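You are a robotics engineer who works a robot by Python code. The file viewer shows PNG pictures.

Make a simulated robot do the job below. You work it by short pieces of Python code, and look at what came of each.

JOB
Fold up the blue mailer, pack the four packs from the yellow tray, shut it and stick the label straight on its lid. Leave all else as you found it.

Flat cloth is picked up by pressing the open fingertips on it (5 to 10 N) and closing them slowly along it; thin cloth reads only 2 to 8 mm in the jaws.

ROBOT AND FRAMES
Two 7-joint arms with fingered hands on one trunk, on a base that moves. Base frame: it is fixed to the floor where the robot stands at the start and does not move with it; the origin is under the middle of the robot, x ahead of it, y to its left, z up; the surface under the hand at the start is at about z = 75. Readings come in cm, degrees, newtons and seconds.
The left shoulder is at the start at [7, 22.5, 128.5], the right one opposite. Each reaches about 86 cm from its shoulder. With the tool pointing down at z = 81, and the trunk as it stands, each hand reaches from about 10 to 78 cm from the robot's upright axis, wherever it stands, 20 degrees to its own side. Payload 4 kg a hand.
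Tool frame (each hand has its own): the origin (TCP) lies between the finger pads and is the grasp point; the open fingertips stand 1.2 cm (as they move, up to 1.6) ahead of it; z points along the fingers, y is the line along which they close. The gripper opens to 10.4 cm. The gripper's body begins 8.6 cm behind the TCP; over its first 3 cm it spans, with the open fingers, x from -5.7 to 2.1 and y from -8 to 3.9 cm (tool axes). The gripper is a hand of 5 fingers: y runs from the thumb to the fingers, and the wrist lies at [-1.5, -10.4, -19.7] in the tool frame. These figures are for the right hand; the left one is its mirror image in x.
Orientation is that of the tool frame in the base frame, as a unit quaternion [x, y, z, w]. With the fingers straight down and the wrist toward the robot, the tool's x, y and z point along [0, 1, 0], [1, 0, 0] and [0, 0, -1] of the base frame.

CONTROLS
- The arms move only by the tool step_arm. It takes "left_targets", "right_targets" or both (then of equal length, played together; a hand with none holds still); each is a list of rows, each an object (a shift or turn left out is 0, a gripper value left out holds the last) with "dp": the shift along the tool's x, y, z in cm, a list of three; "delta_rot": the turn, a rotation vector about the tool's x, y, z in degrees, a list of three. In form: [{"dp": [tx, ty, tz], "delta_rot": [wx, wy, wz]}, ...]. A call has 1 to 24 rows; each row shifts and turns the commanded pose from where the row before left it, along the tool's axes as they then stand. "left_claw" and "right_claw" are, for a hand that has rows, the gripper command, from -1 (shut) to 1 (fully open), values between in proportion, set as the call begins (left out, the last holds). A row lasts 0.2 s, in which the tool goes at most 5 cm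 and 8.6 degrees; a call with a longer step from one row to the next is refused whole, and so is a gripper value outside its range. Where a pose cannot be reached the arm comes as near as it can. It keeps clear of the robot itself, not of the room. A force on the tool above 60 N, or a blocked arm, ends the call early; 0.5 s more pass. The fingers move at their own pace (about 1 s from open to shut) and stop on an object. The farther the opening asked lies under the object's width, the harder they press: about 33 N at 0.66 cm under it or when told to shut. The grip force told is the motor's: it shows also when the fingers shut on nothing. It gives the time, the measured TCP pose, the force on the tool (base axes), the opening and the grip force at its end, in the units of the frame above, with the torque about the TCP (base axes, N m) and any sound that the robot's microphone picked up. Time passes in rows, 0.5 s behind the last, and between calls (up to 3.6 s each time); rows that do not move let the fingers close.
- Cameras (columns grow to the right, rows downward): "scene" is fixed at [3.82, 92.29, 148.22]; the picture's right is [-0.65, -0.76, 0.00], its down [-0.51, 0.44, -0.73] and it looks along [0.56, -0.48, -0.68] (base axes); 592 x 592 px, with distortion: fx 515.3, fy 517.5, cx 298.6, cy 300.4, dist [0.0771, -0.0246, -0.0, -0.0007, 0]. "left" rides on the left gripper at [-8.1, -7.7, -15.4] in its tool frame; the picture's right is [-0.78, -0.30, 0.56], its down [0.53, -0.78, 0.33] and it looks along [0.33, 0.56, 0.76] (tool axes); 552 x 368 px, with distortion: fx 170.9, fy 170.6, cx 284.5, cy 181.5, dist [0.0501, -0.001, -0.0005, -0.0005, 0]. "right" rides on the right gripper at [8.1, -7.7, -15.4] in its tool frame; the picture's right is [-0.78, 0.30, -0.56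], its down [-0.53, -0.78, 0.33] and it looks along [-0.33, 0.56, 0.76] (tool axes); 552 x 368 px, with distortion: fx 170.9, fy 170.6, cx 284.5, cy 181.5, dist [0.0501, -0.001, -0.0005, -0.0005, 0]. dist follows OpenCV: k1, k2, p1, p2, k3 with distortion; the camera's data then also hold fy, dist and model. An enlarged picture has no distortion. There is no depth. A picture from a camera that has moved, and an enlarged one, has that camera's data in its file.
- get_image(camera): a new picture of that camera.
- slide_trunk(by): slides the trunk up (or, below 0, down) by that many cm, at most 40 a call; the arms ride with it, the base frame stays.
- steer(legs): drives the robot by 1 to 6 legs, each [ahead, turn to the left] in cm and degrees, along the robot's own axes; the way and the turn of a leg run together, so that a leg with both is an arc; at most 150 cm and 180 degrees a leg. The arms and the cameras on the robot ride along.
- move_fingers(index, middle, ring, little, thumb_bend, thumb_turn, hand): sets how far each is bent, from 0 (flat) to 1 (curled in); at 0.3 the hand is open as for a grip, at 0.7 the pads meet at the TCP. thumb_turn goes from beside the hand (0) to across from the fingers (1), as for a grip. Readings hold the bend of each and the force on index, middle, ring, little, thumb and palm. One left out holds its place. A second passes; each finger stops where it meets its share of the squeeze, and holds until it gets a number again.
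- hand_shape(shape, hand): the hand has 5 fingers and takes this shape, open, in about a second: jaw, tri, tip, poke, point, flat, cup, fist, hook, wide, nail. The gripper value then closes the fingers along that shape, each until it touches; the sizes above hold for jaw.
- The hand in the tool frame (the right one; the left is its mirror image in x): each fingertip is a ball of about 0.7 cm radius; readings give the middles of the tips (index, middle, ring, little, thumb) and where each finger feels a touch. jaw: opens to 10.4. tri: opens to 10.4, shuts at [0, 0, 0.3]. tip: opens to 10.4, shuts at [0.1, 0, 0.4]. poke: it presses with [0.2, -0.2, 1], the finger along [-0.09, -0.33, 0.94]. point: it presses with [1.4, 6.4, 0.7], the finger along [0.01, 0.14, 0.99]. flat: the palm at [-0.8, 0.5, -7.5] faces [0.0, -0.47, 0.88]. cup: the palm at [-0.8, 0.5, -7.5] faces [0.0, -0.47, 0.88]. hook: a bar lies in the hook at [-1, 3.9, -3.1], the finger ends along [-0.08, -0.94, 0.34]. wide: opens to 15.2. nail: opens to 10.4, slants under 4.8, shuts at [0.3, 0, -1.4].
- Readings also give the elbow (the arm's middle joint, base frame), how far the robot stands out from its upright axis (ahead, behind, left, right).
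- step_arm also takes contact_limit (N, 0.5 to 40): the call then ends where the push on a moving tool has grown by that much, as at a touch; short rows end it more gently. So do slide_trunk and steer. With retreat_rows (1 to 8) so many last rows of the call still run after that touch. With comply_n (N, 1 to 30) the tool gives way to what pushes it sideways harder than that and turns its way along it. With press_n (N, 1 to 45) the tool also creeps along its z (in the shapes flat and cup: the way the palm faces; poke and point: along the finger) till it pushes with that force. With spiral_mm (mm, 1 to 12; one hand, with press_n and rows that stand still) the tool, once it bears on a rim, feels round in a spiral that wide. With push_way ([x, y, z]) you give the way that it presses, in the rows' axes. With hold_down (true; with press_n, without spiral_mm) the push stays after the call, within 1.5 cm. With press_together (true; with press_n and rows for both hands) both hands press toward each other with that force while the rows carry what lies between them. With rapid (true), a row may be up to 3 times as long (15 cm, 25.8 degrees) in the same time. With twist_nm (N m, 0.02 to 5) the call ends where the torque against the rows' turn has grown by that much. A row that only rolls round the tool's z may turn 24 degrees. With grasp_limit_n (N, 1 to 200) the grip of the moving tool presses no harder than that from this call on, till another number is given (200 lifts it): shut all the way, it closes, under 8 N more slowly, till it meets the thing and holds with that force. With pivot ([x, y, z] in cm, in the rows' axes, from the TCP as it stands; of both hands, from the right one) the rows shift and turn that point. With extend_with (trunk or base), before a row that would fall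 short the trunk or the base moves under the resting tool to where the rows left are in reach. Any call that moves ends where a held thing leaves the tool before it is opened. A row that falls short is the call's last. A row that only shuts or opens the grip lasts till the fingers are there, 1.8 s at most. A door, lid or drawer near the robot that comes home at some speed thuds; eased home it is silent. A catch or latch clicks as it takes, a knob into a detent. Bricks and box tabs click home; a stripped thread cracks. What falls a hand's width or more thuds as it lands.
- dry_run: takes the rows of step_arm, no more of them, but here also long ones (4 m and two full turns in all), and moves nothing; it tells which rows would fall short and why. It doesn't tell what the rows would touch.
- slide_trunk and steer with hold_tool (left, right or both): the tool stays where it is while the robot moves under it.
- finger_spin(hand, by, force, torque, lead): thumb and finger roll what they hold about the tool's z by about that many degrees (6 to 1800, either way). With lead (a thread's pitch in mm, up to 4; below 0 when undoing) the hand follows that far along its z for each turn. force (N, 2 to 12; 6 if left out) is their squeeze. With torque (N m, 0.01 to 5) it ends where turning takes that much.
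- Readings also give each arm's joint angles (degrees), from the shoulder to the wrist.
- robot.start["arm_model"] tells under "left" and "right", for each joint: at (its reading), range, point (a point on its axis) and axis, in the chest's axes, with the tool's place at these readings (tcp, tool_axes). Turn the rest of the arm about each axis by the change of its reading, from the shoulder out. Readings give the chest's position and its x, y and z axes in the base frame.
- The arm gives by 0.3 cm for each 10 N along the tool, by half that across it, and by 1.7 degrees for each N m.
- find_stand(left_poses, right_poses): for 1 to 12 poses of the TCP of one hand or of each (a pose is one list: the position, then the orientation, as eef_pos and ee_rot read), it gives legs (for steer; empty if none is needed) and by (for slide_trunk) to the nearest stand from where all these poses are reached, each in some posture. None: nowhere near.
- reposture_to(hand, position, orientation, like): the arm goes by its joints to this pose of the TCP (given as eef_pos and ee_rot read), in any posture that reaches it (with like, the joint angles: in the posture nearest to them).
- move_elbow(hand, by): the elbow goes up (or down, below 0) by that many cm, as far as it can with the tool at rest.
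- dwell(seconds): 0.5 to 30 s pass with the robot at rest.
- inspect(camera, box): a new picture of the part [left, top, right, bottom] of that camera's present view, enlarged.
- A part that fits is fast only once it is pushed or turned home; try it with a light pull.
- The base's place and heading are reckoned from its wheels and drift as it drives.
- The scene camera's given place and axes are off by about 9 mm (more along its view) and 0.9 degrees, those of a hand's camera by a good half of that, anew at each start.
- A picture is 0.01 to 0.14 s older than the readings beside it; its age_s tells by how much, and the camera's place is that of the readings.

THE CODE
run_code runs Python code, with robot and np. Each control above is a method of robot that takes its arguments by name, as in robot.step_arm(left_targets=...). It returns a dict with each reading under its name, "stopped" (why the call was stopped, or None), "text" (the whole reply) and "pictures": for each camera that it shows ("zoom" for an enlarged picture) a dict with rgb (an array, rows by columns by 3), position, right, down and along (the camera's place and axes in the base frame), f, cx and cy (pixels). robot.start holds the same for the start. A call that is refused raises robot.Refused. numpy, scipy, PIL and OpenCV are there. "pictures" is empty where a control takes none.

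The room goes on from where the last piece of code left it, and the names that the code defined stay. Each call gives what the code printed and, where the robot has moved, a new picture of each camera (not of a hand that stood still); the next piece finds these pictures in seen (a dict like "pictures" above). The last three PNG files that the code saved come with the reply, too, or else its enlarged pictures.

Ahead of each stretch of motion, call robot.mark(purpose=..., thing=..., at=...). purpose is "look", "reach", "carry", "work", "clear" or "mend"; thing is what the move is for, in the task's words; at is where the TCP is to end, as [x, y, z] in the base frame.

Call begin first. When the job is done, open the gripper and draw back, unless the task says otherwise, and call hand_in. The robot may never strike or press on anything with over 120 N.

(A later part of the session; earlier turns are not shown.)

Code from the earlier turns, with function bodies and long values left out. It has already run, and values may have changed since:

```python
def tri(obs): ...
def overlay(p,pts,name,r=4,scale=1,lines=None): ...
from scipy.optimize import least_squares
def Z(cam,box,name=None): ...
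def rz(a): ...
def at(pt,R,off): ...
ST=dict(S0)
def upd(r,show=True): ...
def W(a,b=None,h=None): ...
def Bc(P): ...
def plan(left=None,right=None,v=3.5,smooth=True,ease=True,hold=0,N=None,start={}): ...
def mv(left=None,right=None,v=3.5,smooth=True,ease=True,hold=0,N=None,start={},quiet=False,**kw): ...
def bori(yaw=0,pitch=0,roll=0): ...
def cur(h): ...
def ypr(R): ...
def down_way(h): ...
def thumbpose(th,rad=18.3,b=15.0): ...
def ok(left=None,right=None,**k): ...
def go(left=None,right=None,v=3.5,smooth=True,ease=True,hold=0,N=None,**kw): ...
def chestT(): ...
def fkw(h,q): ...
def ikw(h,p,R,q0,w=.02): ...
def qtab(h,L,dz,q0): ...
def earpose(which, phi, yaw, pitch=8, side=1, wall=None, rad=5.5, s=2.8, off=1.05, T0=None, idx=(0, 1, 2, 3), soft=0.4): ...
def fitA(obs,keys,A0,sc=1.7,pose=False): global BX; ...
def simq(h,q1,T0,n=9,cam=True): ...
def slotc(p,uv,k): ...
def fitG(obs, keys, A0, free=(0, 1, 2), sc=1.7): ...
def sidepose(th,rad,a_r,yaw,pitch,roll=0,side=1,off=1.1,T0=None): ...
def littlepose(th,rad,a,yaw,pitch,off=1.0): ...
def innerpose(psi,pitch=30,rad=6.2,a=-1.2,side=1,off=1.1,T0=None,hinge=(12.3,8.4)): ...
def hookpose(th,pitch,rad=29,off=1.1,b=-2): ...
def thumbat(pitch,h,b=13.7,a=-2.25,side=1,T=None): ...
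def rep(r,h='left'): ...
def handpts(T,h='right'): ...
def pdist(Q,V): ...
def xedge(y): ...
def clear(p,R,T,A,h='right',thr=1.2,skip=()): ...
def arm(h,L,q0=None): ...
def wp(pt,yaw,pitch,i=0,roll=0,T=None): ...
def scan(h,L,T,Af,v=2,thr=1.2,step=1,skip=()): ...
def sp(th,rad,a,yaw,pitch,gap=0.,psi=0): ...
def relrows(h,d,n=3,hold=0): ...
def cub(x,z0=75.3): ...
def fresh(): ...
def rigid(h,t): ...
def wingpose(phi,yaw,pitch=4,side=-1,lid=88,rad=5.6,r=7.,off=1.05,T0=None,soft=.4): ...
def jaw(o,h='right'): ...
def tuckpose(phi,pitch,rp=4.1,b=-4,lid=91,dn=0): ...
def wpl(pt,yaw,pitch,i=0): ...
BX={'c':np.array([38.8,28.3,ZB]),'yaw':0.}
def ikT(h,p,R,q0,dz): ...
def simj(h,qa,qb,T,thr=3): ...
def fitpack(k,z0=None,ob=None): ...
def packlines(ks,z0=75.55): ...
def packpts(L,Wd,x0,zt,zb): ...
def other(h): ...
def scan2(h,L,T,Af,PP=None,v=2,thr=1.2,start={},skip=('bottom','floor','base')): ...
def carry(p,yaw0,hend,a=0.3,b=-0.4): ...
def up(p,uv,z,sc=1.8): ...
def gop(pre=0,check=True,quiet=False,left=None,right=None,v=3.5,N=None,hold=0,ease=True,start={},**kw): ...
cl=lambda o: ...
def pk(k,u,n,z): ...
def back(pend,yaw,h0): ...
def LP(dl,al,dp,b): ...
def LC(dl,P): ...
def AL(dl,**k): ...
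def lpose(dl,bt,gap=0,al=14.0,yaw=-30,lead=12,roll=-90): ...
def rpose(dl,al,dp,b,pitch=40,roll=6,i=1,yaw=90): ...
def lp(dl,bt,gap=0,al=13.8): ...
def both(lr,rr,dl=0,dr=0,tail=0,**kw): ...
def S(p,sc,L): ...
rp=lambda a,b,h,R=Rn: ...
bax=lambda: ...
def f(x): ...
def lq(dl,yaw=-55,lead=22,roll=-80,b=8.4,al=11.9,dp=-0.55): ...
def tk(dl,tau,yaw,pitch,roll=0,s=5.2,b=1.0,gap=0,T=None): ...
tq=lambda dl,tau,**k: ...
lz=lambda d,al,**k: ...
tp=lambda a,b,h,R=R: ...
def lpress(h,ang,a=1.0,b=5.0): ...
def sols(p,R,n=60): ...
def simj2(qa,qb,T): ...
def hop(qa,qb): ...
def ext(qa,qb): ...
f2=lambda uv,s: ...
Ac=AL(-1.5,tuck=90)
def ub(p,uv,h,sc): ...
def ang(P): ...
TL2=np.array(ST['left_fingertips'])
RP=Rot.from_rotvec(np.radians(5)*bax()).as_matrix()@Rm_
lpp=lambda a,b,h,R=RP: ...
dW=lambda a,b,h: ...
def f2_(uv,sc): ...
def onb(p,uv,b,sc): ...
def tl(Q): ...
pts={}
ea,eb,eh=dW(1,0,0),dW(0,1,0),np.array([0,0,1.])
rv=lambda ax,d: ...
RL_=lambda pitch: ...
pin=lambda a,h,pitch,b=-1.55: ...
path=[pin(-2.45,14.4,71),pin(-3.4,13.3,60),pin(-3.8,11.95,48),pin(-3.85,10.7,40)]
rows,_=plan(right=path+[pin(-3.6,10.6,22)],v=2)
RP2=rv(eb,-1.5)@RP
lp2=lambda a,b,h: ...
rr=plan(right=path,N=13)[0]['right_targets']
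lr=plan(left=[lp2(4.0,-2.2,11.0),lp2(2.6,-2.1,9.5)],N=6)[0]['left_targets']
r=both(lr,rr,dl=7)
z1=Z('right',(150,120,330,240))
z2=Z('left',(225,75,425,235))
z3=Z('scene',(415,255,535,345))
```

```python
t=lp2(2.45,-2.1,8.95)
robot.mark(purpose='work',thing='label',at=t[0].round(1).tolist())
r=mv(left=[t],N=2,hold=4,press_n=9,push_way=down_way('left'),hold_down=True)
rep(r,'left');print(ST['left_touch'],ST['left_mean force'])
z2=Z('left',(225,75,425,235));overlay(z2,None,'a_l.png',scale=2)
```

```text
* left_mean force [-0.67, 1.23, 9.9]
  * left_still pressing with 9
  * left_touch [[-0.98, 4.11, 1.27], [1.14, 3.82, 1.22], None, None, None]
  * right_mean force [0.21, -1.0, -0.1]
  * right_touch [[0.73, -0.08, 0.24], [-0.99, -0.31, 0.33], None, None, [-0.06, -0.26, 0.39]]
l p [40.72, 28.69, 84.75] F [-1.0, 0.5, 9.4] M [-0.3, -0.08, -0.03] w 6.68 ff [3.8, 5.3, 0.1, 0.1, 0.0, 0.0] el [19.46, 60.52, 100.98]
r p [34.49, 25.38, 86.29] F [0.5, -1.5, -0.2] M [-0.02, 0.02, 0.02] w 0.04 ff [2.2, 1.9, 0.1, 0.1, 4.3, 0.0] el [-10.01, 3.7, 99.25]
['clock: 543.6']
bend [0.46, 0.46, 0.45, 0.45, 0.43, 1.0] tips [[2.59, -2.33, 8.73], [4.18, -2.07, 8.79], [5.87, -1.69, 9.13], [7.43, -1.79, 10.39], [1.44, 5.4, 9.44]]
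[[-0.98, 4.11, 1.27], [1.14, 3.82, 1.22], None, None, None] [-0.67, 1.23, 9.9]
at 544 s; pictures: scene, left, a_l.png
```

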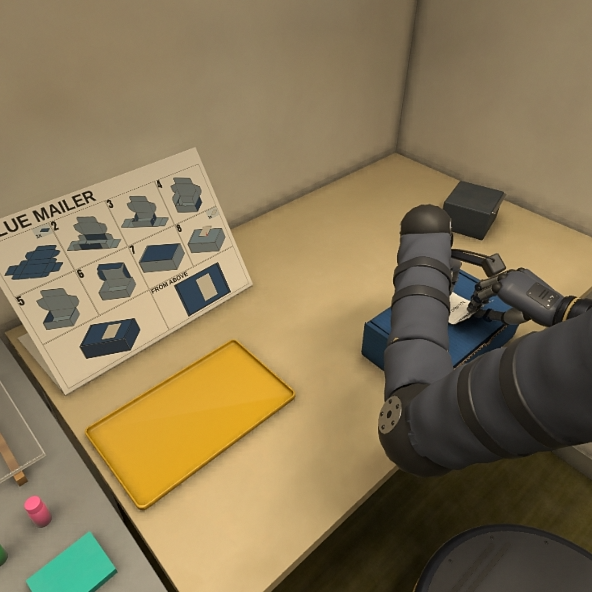

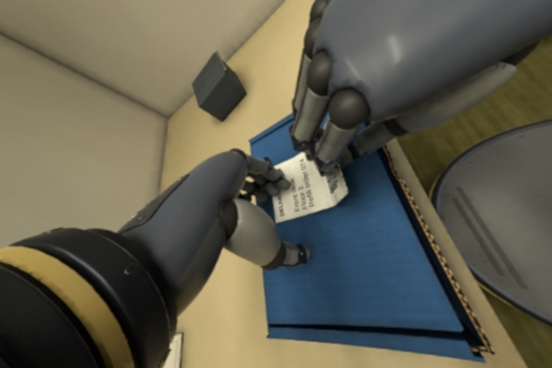

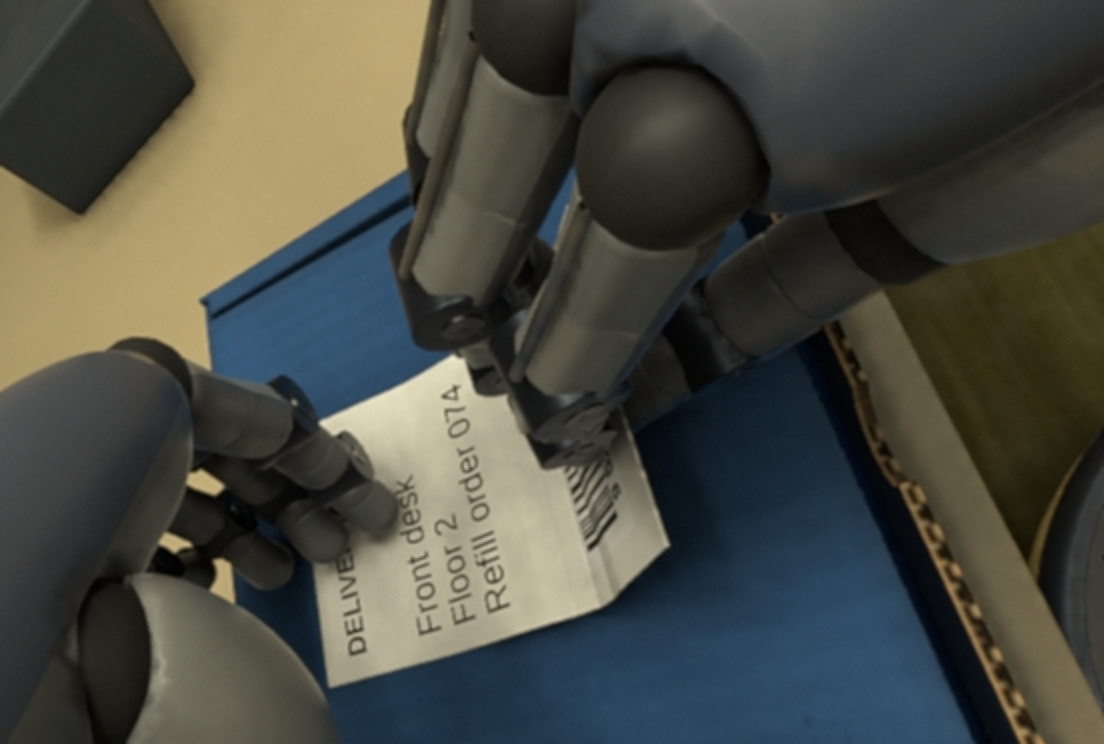

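```python
TB=np.array([0,-2.3,.33])
thb=lambda a,h,pitch,b=-1.55:(at(W(a,b,h),RL_(pitch),TB),RL_(pitch))
p1=thb(-5.55,9.7,23);p2=thb(-6.8,9.65,20)
for t in(p1,p2): print(Bc(t[0]),clear(t[0],t[1],jaw(3),Ac,'right',1.5))
robot.mark(purpose='clear',thing='label',at=p2[0].round(1).tolist())
ra,pa=plan(right=[p1],N=5);rb,_=plan(right=[p2],N=5,ease=False,start={'right':p1})
rows=ra['right_targets']+rb['right_targets']
print(robot.dry_run(right_targets=rows)['text'].split('\n')[0])
r=upd(robot.step_arm(right_targets=rows,right_claw=cl(3.0),contact_limit=3))
rep(r,'right');print(ST['right_touch'])
z1=Z('right',(190,130,350,240));overlay(z1,None,'a_r.png',scale=2)
z2=Z('left',(225,75,425,235));overlay(z2,None,'a_l.png',scale=2)
z3=Z('scene',(415,255,535,345));overlay(z3,None,'a_s.png',scale=1.7)
```

```text
[-3.58 -1.24 10.9 ] {'lid': ('th', 1.0)}
[-4.77 -1.24 10.75] {'front': ('th', 1.4), 'lid': ('th', 1.0), 'tuck': ('th', 1.3)}
every row is in reach
STOPPED stopped in row 6 (right hand): the force on the tool changed by as much as was asked; the commanded pose now lies on the row's line, as far along as the tool got
  * left_still pressing with 9
  * left_touch [[-1.03, 4.17, 1.17], [0.96, 3.74, 1.23], None, None, None]
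  * stopped in row 6 (right hand) the force on the tool changed by as much as was asked; the commanded pose now lies on the row's line, as far along as the tool got
l p [40.71, 28.66, 84.74] F [-0.6, 0.0, 8.5] M [-0.32, -0.11, 0.01] w 6.68 ff [1.7, 6.7, 0.0, 0.0, 0.0, 0.0] el [19.46, 60.52, 100.98]
r p [35.01, 25.75, 86.32] F [-0.8, -0.3, -0.3] M [0.02, -0.02, 0.01] w 3.15 ff [0.1, 0.0, 0.1, 0.1, 0.0, 0.1] el [-5.93, 3.35, 97.91]
['clock: 545.4', "stopped in row 6 (right hand): the force on the tool changed by as much as was asked; the commanded pose now lies on the row's line, as far along as the tool got"]
bend [0.59, 0.58, 0.58, 0.59, 0.57, 1.0] tips [[-1.42, -0.35, 11.42], [-1.3, -2.02, 11.65], [-1.25, -3.62, 12.21], [-1.46, -4.95, 13.58], [-5.69, -1.52, 9.69]]
[[0.73, -0.08, 0.24], [-0.99, -0.31, 0.33], None, None, [-0.06, -0.26, 0.39]]
at 545 s; pictures: scene, right, a_r.png, a_l.png, a_s.png
```

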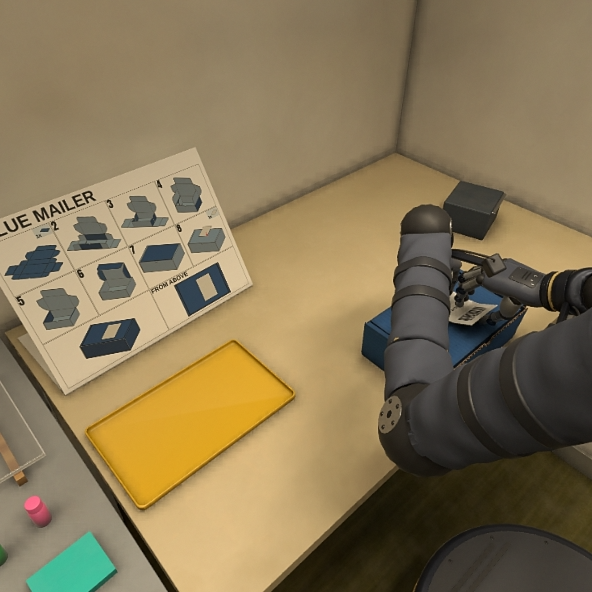

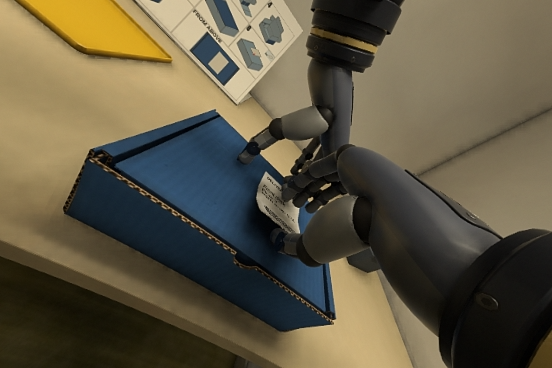

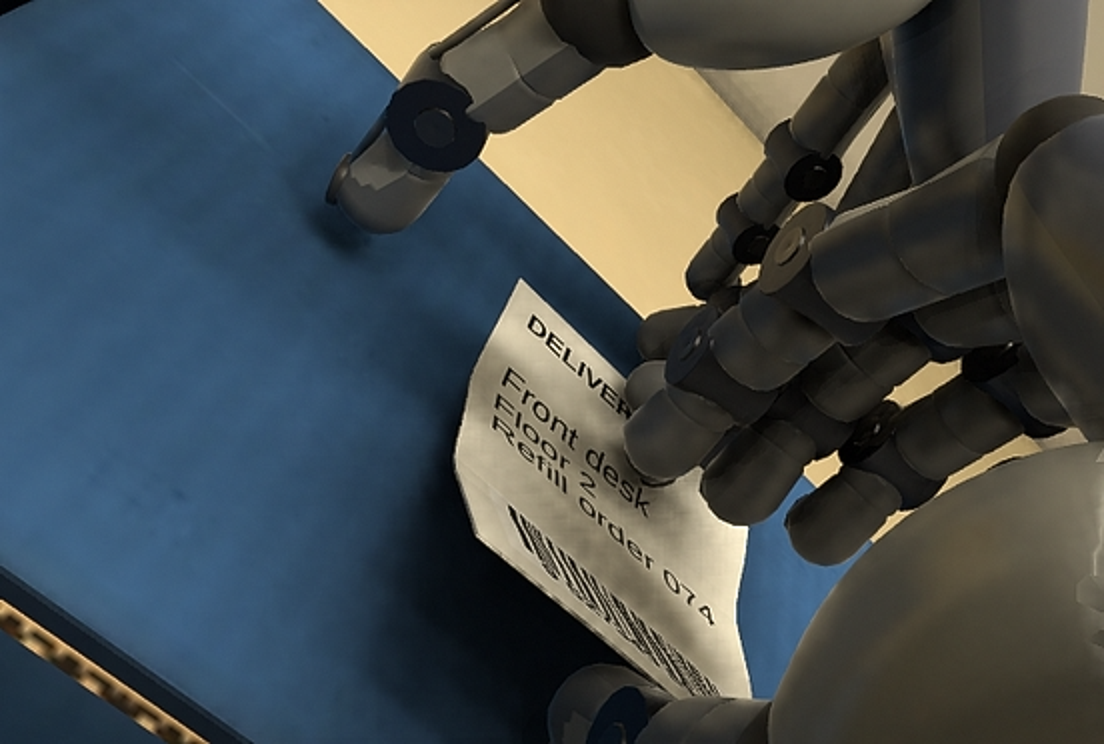

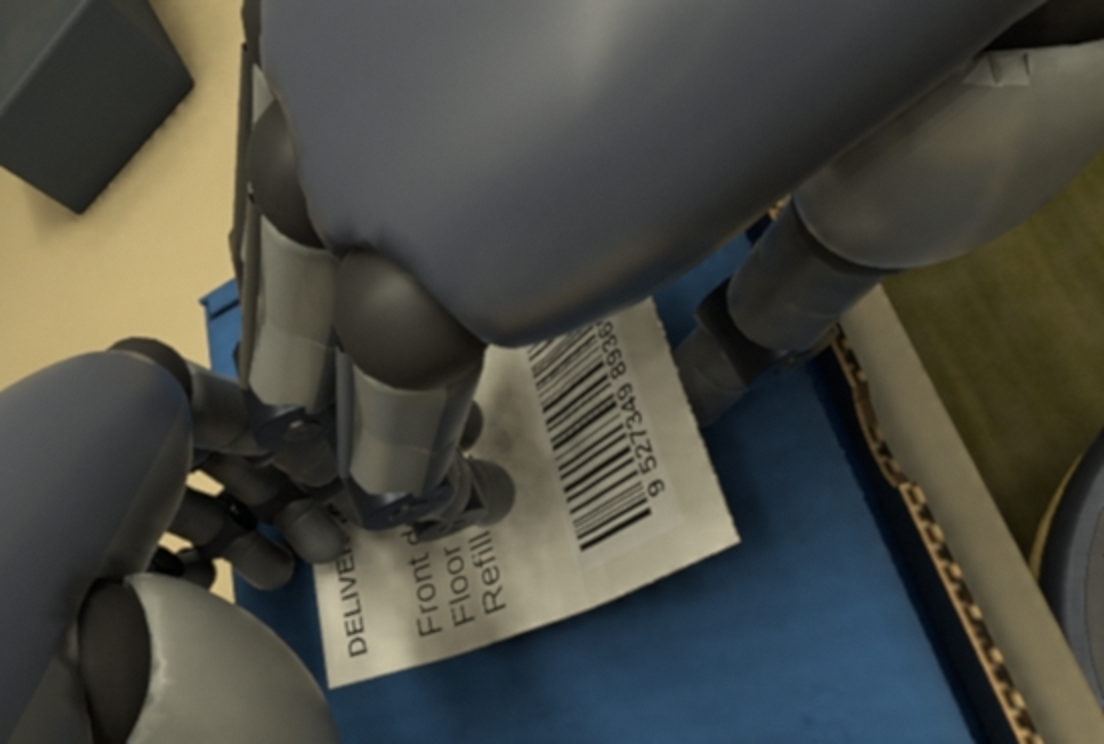

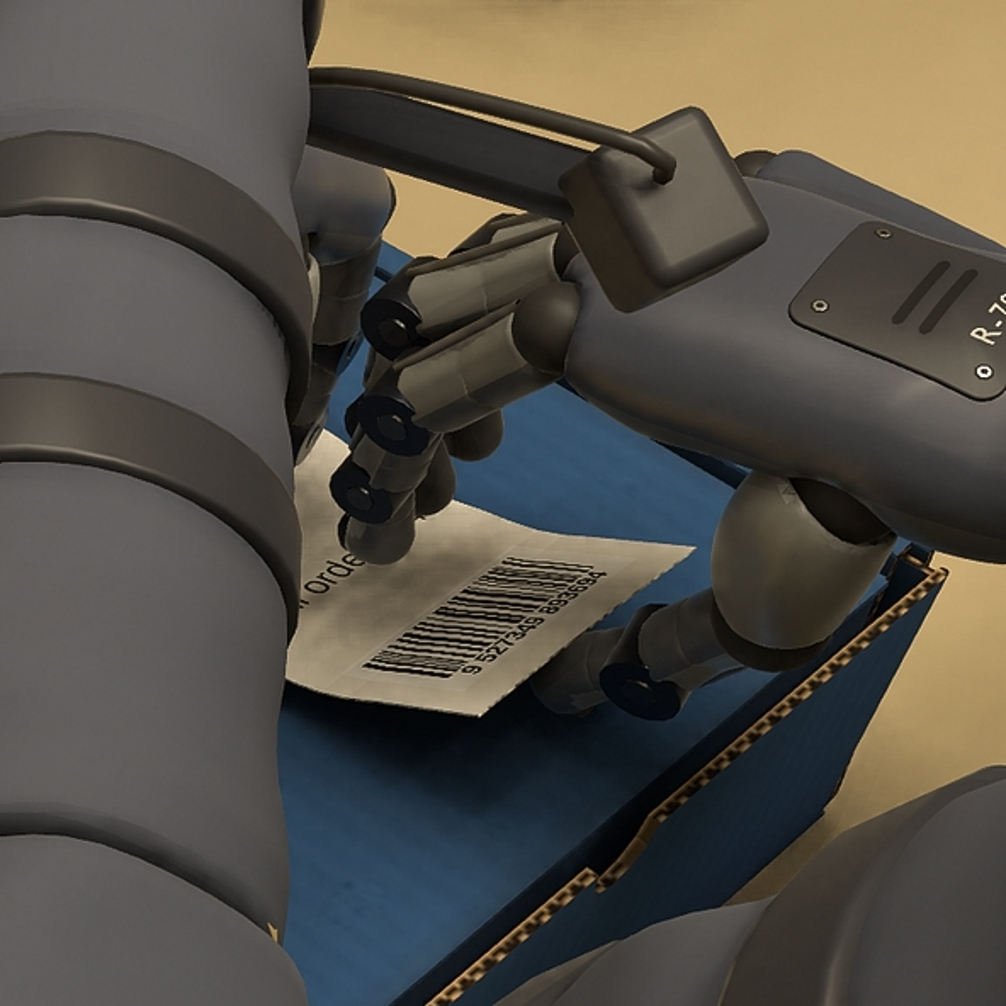

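```python
p3=thb(-8.0,9.8,23)
robot.mark(purpose='clear',thing='label',at=p3[0].round(1).tolist())
r=go(right=[p3],N=5,contact_limit=3.5)
rep(r,'right')
z1=Z('right',(200,130,360,240));overlay(z1,None,'a_r.png',scale=2)
z2=Z('left',(225,95,425,255));overlay(z2,None,'a_l.png',scale=2)
z3=Z('scene',(415,255,535,345));overlay(z3,None,'a_s.png',scale=1.7)
```

```text
* left_still pressing with 9
  * left_touch [[-1.0, 4.24, 1.17], [0.95, 3.83, 1.22], None, None, None]
l p [40.74, 28.72, 84.74] F [-1.0, 1.9, 9.1] M [-0.3, -0.1, -0.03] w 6.73 ff [2.9, 5.7, 0.0, 0.1, 0.0, 0.1] el [19.46, 60.52, 100.98]
r p [32.44, 25.68, 86.29] F [0.5, 0.3, 0.2] M [0.01, -0.02, 0.02] w 3.1 ff [0.0, 0.0, 0.0, 0.1, 0.1, 0.0] el [-7.85, 2.67, 98.72]
['clock: 547.6']
bend [0.59, 0.58, 0.58, 0.59, 0.57, 1.0] tips [[-3.98, -0.31, 11.36], [-3.86, -1.98, 11.56], [-3.8, -3.59, 12.1], [-3.98, -4.93, 13.45], [-8.09, -1.49, 9.82]]
at 548 s; pictures: scene, right, a_r.png, a_l.png, a_s.png
```

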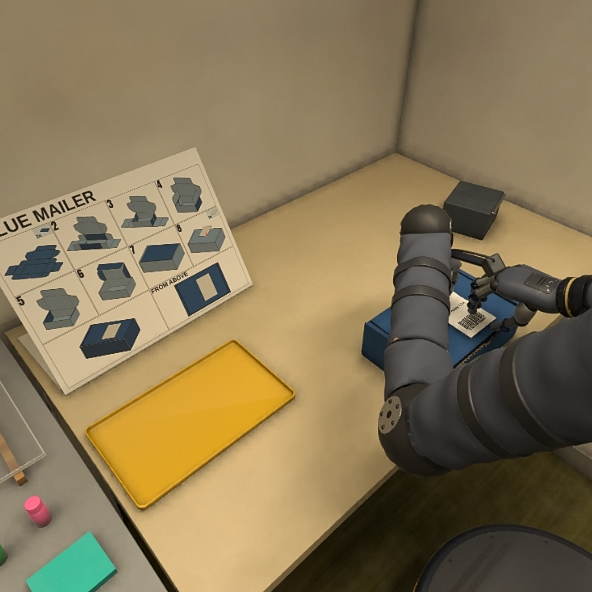

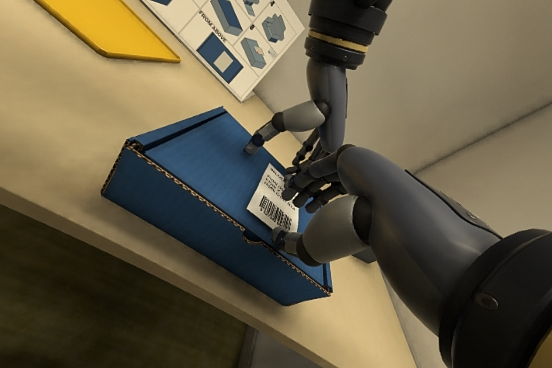

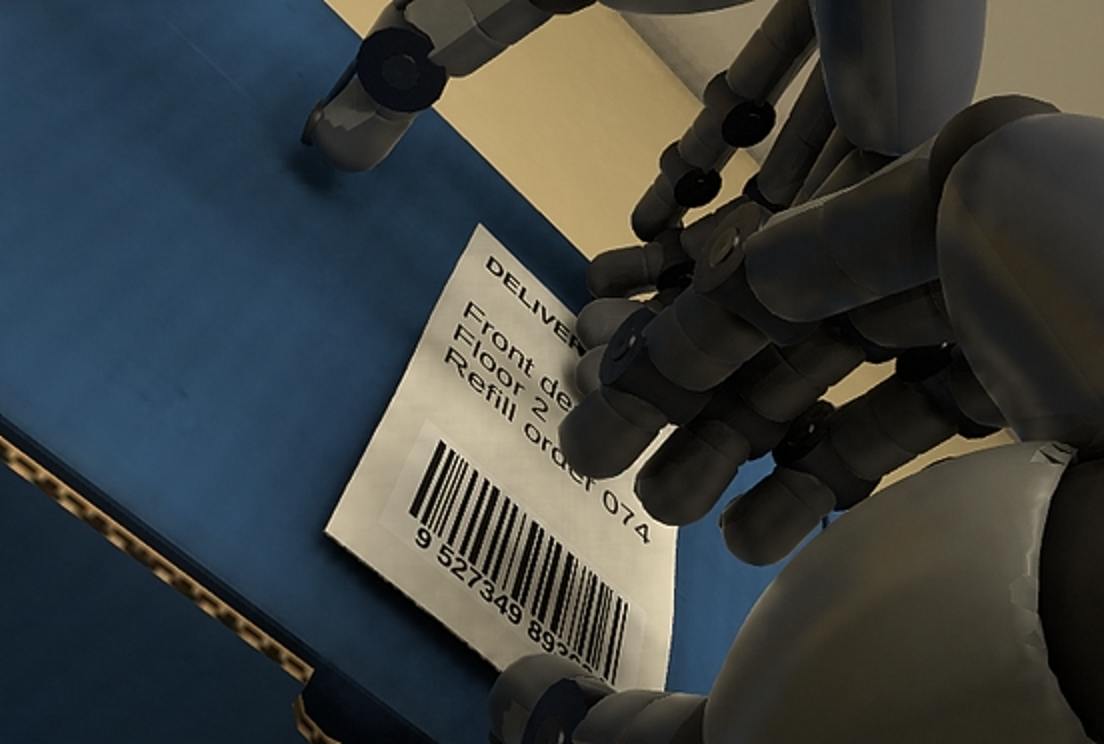

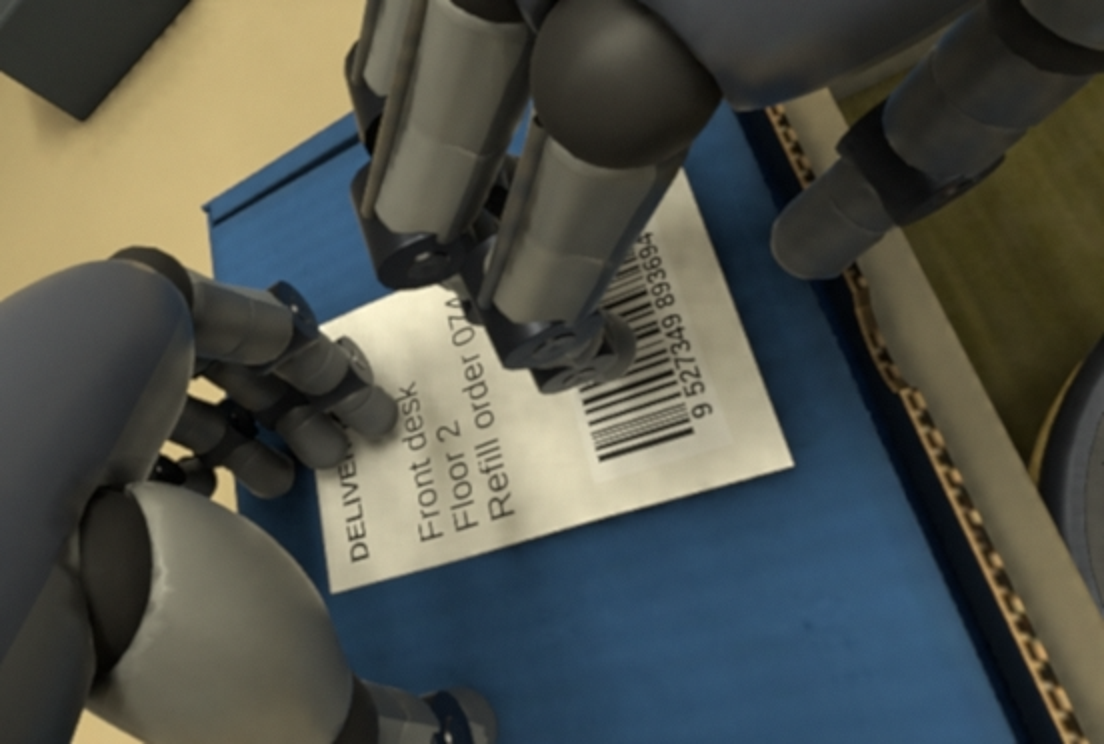

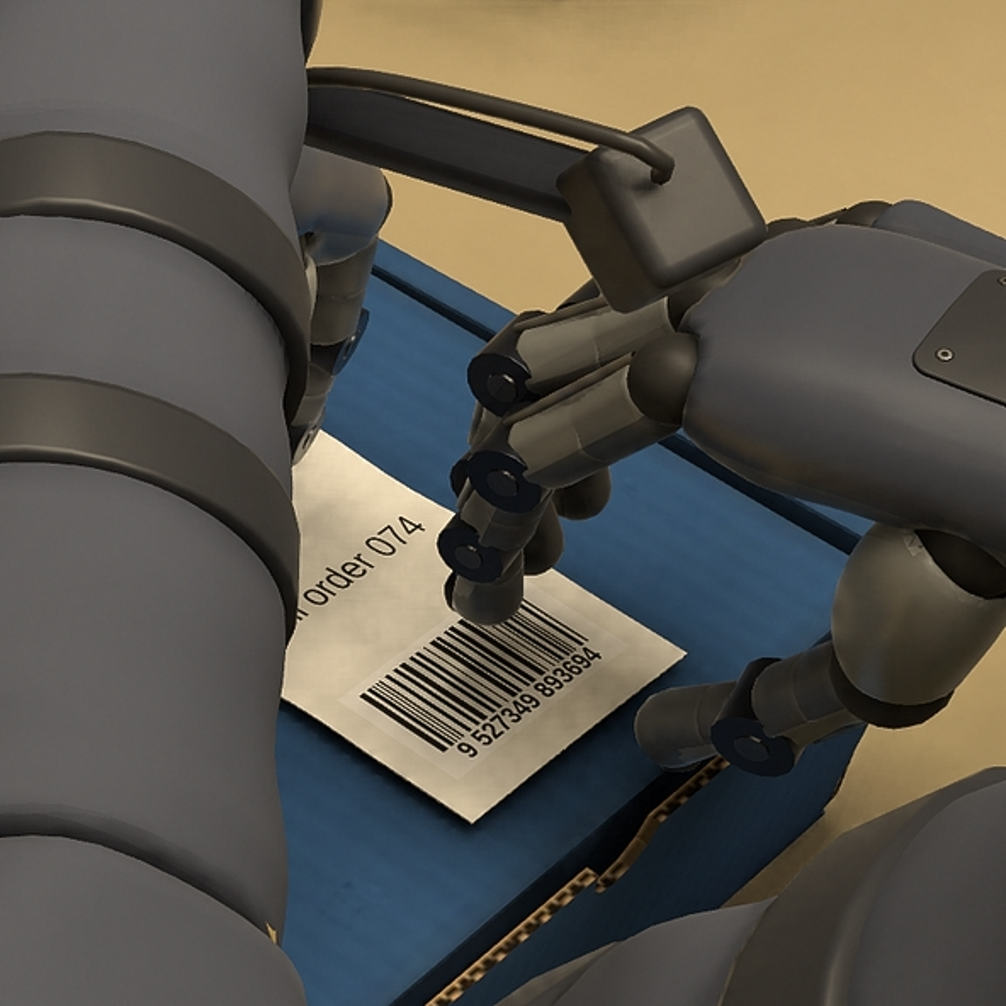

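```python
pR,RR=cur('right')
wr=[(W(-8.3,-3.2,13.6),RR),(W(-10,-16,17),bori(0,28))]
rr=plan(right=wr,N=8)[0]['right_targets']
wl=[lp2(2.0,-2.1,9.8),lp2(-0.8,-2.1,10.0),lp2(-1.5,-2.1,9.3)]
lr=plan(left=wl,N=5)[0]['left_targets']
robot.mark(purpose='reach',thing='label',at=wl[-1][0].round(1).tolist())
r=both(lr,rr,dl=3)
t=lp2(-1.5,-2.1,8.8)
robot.mark(purpose='work',thing='label',at=t[0].round(1).tolist())
r=mv(left=[t],N=1,hold=5,press_n=9,push_way=down_way('left'))
rep(r,'left')
z2=Z('left',(205,85,405,245));overlay(z2,None,'a_l.png',scale=2)
```

```text
l p [36.7, 28.65, 85.34] F [0.6, 0.1, 0.4] M [-0.03, -0.02, -0.02] w 6.71 ff [0.0, 0.0, 0.0, 0.0, 0.0, 0.0] el [17.65, 61.5, 100.09]
r p [29.43, 10.72, 92.34] F [0.1, 0.0, 0.0] M [0.02, -0.02, 0.01] w 3.1 ff [0.1, 0.1, 0.1, 0.0, 0.1, 0.0] el [-14.08, -9.16, 109.49]
  * left_mean force [-0.35, 1.33, 9.01]
  * left_touch [[-1.01, 4.09, 1.18], [1.17, 3.84, 1.11], None, None, None]
  * right_mean force [0.16, 0.0, -0.04]
l p [36.69, 28.63, 84.56] F [-1.5, 1.8, 9.7] M [-0.3, -0.12, -0.03] w 6.59 ff [3.9, 6.0, 0.0, 0.1, 0.0, 0.0] el [17.0, 62.09, 99.77]
r p [29.39, 10.75, 92.33] F [-0.5, -0.4, 0.4] M [0.0, 0.01, 0.03] w 3.1 ff [0.1, 0.1, 0.1, 0.0, 0.0, 0.1] el [-14.08, -9.16, 109.49]
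['clock: 551.5']
bend [0.46, 0.46, 0.45, 0.45, 0.43, 1.0] tips [[-1.56, -2.18, 8.55], [0.12, -1.8, 8.69], [1.81, -1.6, 8.94], [3.38, -1.7, 10.2], [-2.56, 5.53, 9.24]]
at 552 s; pictures: scene, right, left, a_l.png
```

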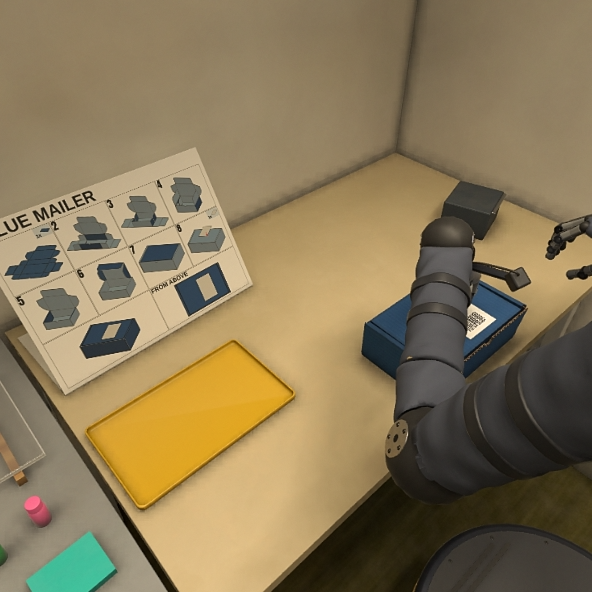

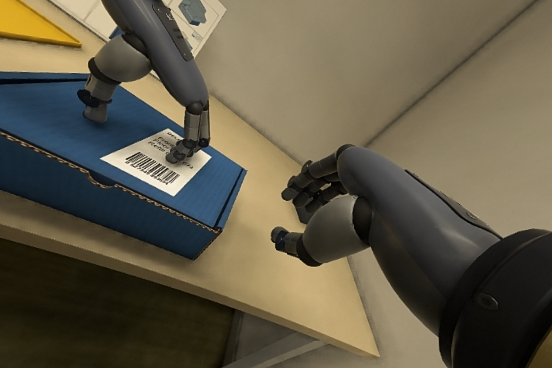

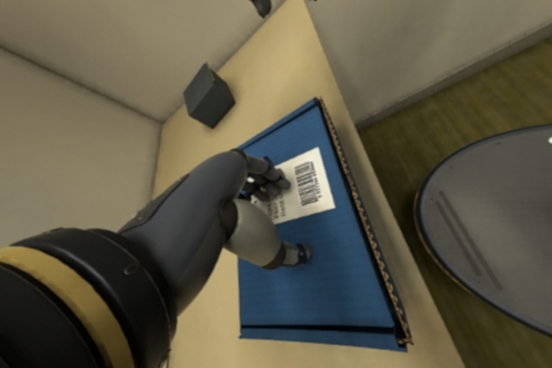

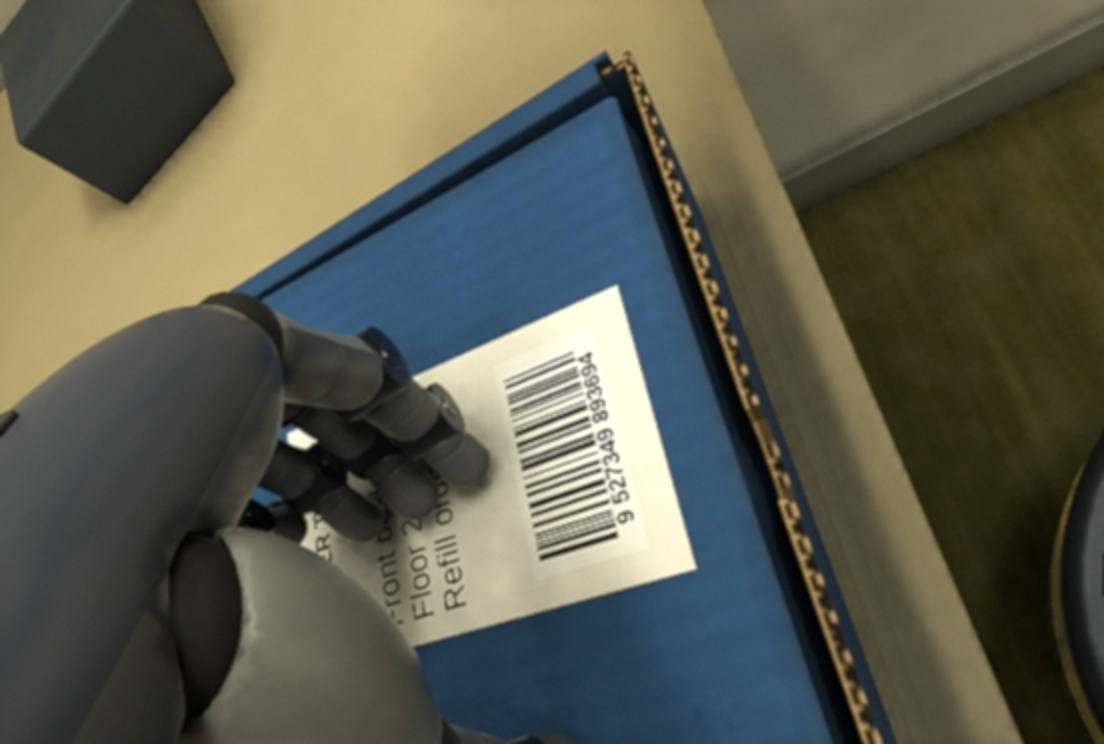

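```python
z0=Z('right',(90,115,230,210));overlay(z0,None,'a_r0.png',scale=2)
wl=[lp2(-2.0,-2.1,9.7),lp2(-4.7,-2.1,9.9),lp2(-5.3,-2.1,9.15)]
robot.mark(purpose='reach',thing='label',at=wl[-1][0].round(1).tolist())
r=go(left=wl,N=5)
t=lp2(-5.3,-2.1,8.65)
robot.mark(purpose='work',thing='label',at=t[0].round(1).tolist())
r=mv(left=[t],N=1,hold=5,press_n=9,push_way=down_way('left'))
rep(r,'left')
z1=Z('right',(90,115,230,210));overlay(z1,None,'a_r.png',scale=2)
z2=Z('left',(185,85,385,245));overlay(z2,None,'a_l.png',scale=2)
```

```text
l p [32.94, 28.51, 85.17] F [0.6, -0.1, -0.5] M [-0.01, 0.0, -0.02] w 6.66 ff [0.0, 0.1, 0.1, 0.0, 0.1, 0.1] el [15.51, 62.53, 99.2]
r p [29.54, 10.83, 92.2] F [-0.9, -1.0, 0.3] M [0.0, -0.02, 0.01] w 3.1 ff [0.0, 0.1, 0.0, 0.0, 0.1, 0.0] el [-14.08, -9.16, 109.49]
  * left_mean force [-0.81, 1.28, 9.36]
  * left_touch [[-0.95, 4.13, 1.27], [1.12, 3.88, 1.2], None, None, None]
  * right_mean force [0.2, 0.16, -0.09]
l p [32.94, 28.42, 84.53] F [-2.1, 2.0, 10.0] M [-0.33, -0.13, -0.04] w 6.7 ff [2.9, 7.0, 0.1, 0.0, 0.0, 0.1] el [14.76, 62.99, 98.86]
r p [29.28, 10.75, 92.32] F [-0.6, -0.6, 0.6] M [0.0, -0.02, -0.02] w 3.1 ff [0.1, 0.0, 0.0, 0.0, 0.0, 0.0] el [-14.08, -9.16, 109.49]
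['clock: 554.6']
bend [0.45, 0.46, 0.45, 0.45, 0.43, 1.0] tips [[-5.22, -2.37, 8.38], [-3.6, -1.82, 8.58], [-1.91, -1.6, 8.94], [-0.35, -1.69, 10.21], [-6.36, 5.48, 9.19]]
at 555 s; pictures: scene, left, a_r0.png, a_r.png, a_l.png
```

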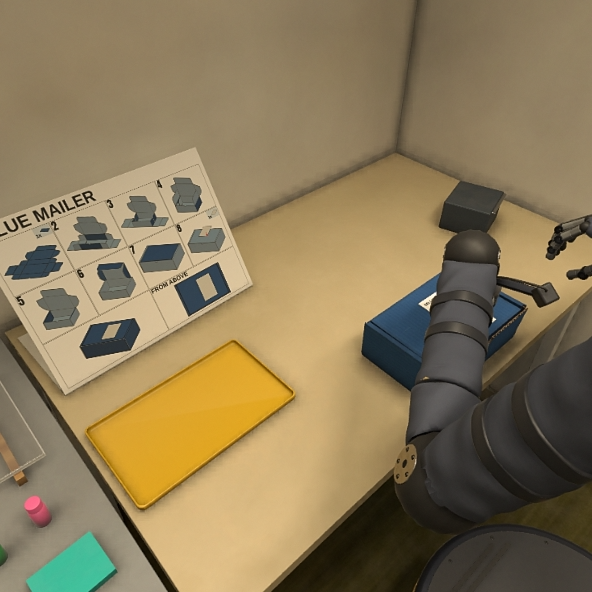

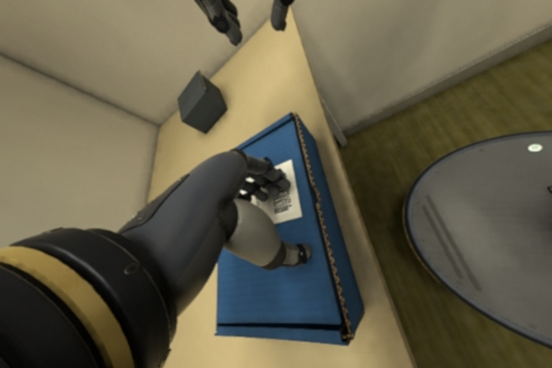

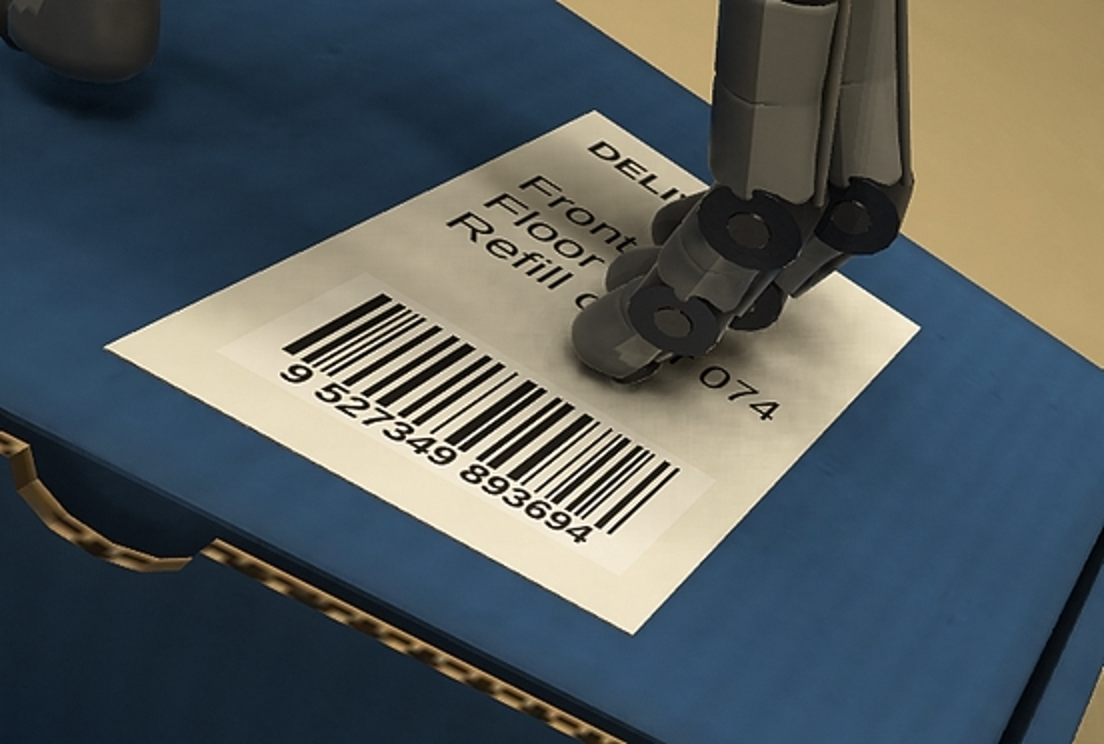

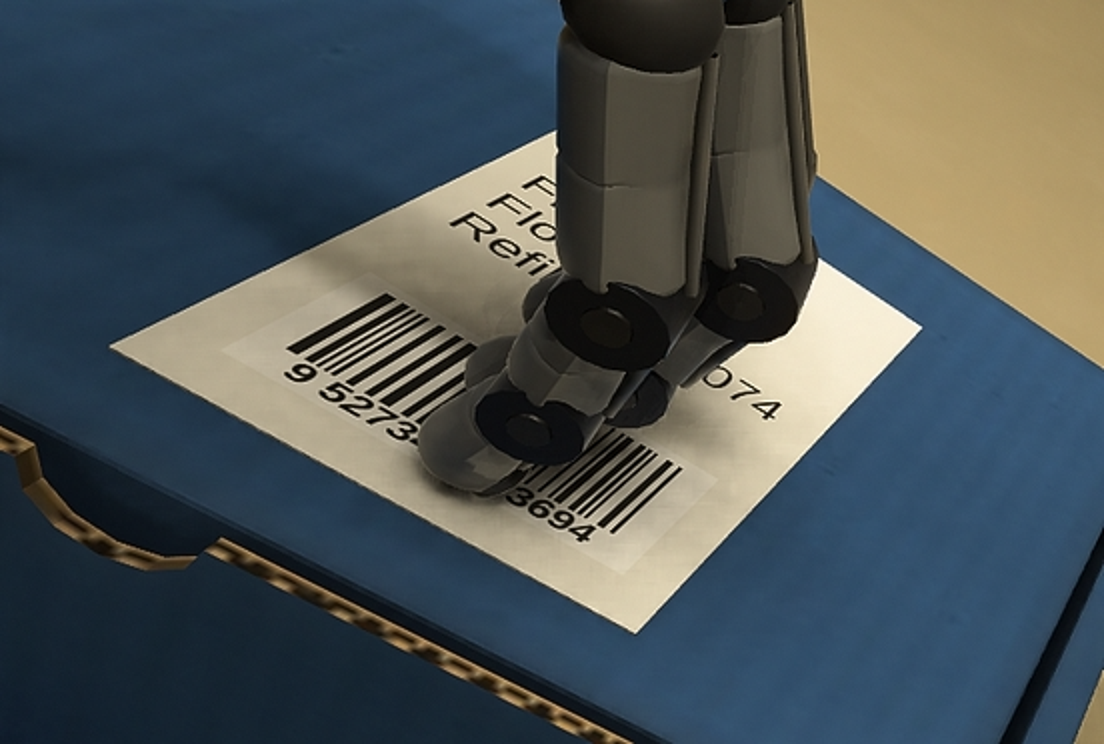

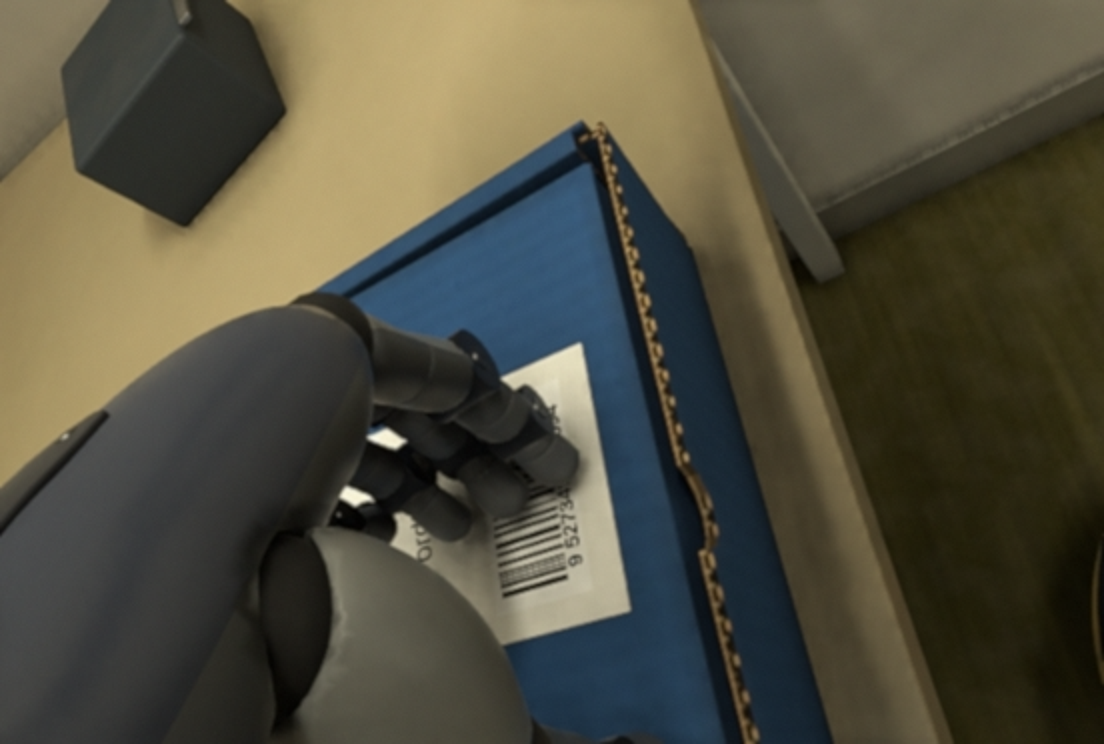

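```python
T43=np.array([[-.66,2.87,.40],[1.12,2.92,.40],[0,-2.9,.33]])
def _f(x):
    R=rv(ea,x[0])@rv(eb,x[1])@RP2;Q=(T43@R.T)@rz(BX['yaw']);d=Q[:,2]-.035*Q[:,0];return d[1:]-d[0]
x=least_squares(_f,[0,0]).x;RE=rv(ea,x[0])@rv(eb,x[1])@RP2;print(x,np.round((T43@RE.T)@rz(BX['yaw']),2))
hl=lambda a:8.66+.035*a+.40
ed=lambda a,dh:(W(a,-2.0,hl(a)+dh),RE)
pL,RLc=cur('left')
up0=(pL+[0,0,1.3]+dW(0,-.8,0),RLc)
print(ok(left=[up0,ed(-4.9,.6),ed(-4.9,0),ed(-.9,0),ed(2.9,0)],v=3))
```

```text
[-5.93 -2.53] [[-0.   -2.95 -0.37]
 [ 1.74 -2.61 -0.3 ]
 [-0.62  2.83 -0.39]]
True
at 555 s; pictures: scene
```

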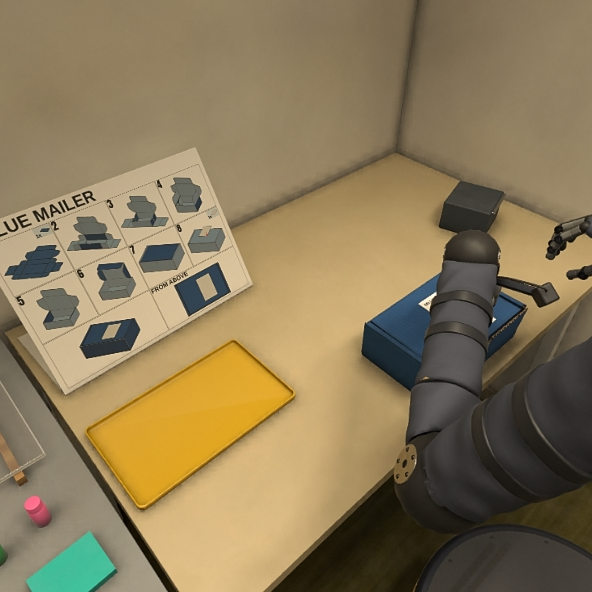

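```python
robot.mark(purpose='work',thing='label',at=ed(-4.9,0)[0].round(1).tolist())
r=go(left=[up0],N=2,quiet=True)
z1=Z('right',(90,115,230,210));overlay(z1,None,'a_r0.png',scale=2)
r=go(left=[ed(-4.9,1.0),ed(-4.9,.5)],N=4,left_claw=cl(4.3),quiet=True)
r=mv(left=[ed(-4.9,.1)],N=1,hold=4,press_n=12,push_way=down_way('left'))
rep(r,'left')
z1=Z('right',(90,115,230,210));overlay(z1,None,'a_r.png',scale=2)
```

```text
* left_mean force [-0.49, 0.75, 13.58]
  * left_touch [[-1.01, 3.04, 1.23], None, None, None, [-0.27, -3.27, 1.19]]
  * right_mean force [-0.19, -0.34, 0.0]
l p [33.64, 24.83, 84.25] F [-0.5, 0.6, 12.2] M [0.32, 0.14, -0.01] w 4.38 ff [0.6, 0.0, 0.0, 0.0, 11.4, 0.1] el [14.98, 60.98, 98.82]
r p [29.27, 10.78, 92.35] F [-0.1, -0.3, 0.5] M [-0.03, 0.0, 0.05] w 3.1 ff [0.0, 0.0, 0.0, 0.0, 0.0, 0.1] el [-14.08, -9.16, 109.49]
['clock: 558.0']
bend [0.53, 0.54, 0.53, 0.53, 0.52, 1.0] tips [[-4.91, -4.98, 8.62], [-3.18, -4.63, 8.59], [-1.63, -4.35, 9.11], [-0.22, -4.19, 10.38], [-5.56, 0.88, 8.66]]
at 558 s; pictures: scene, left, a_r0.png, a_r.png
```

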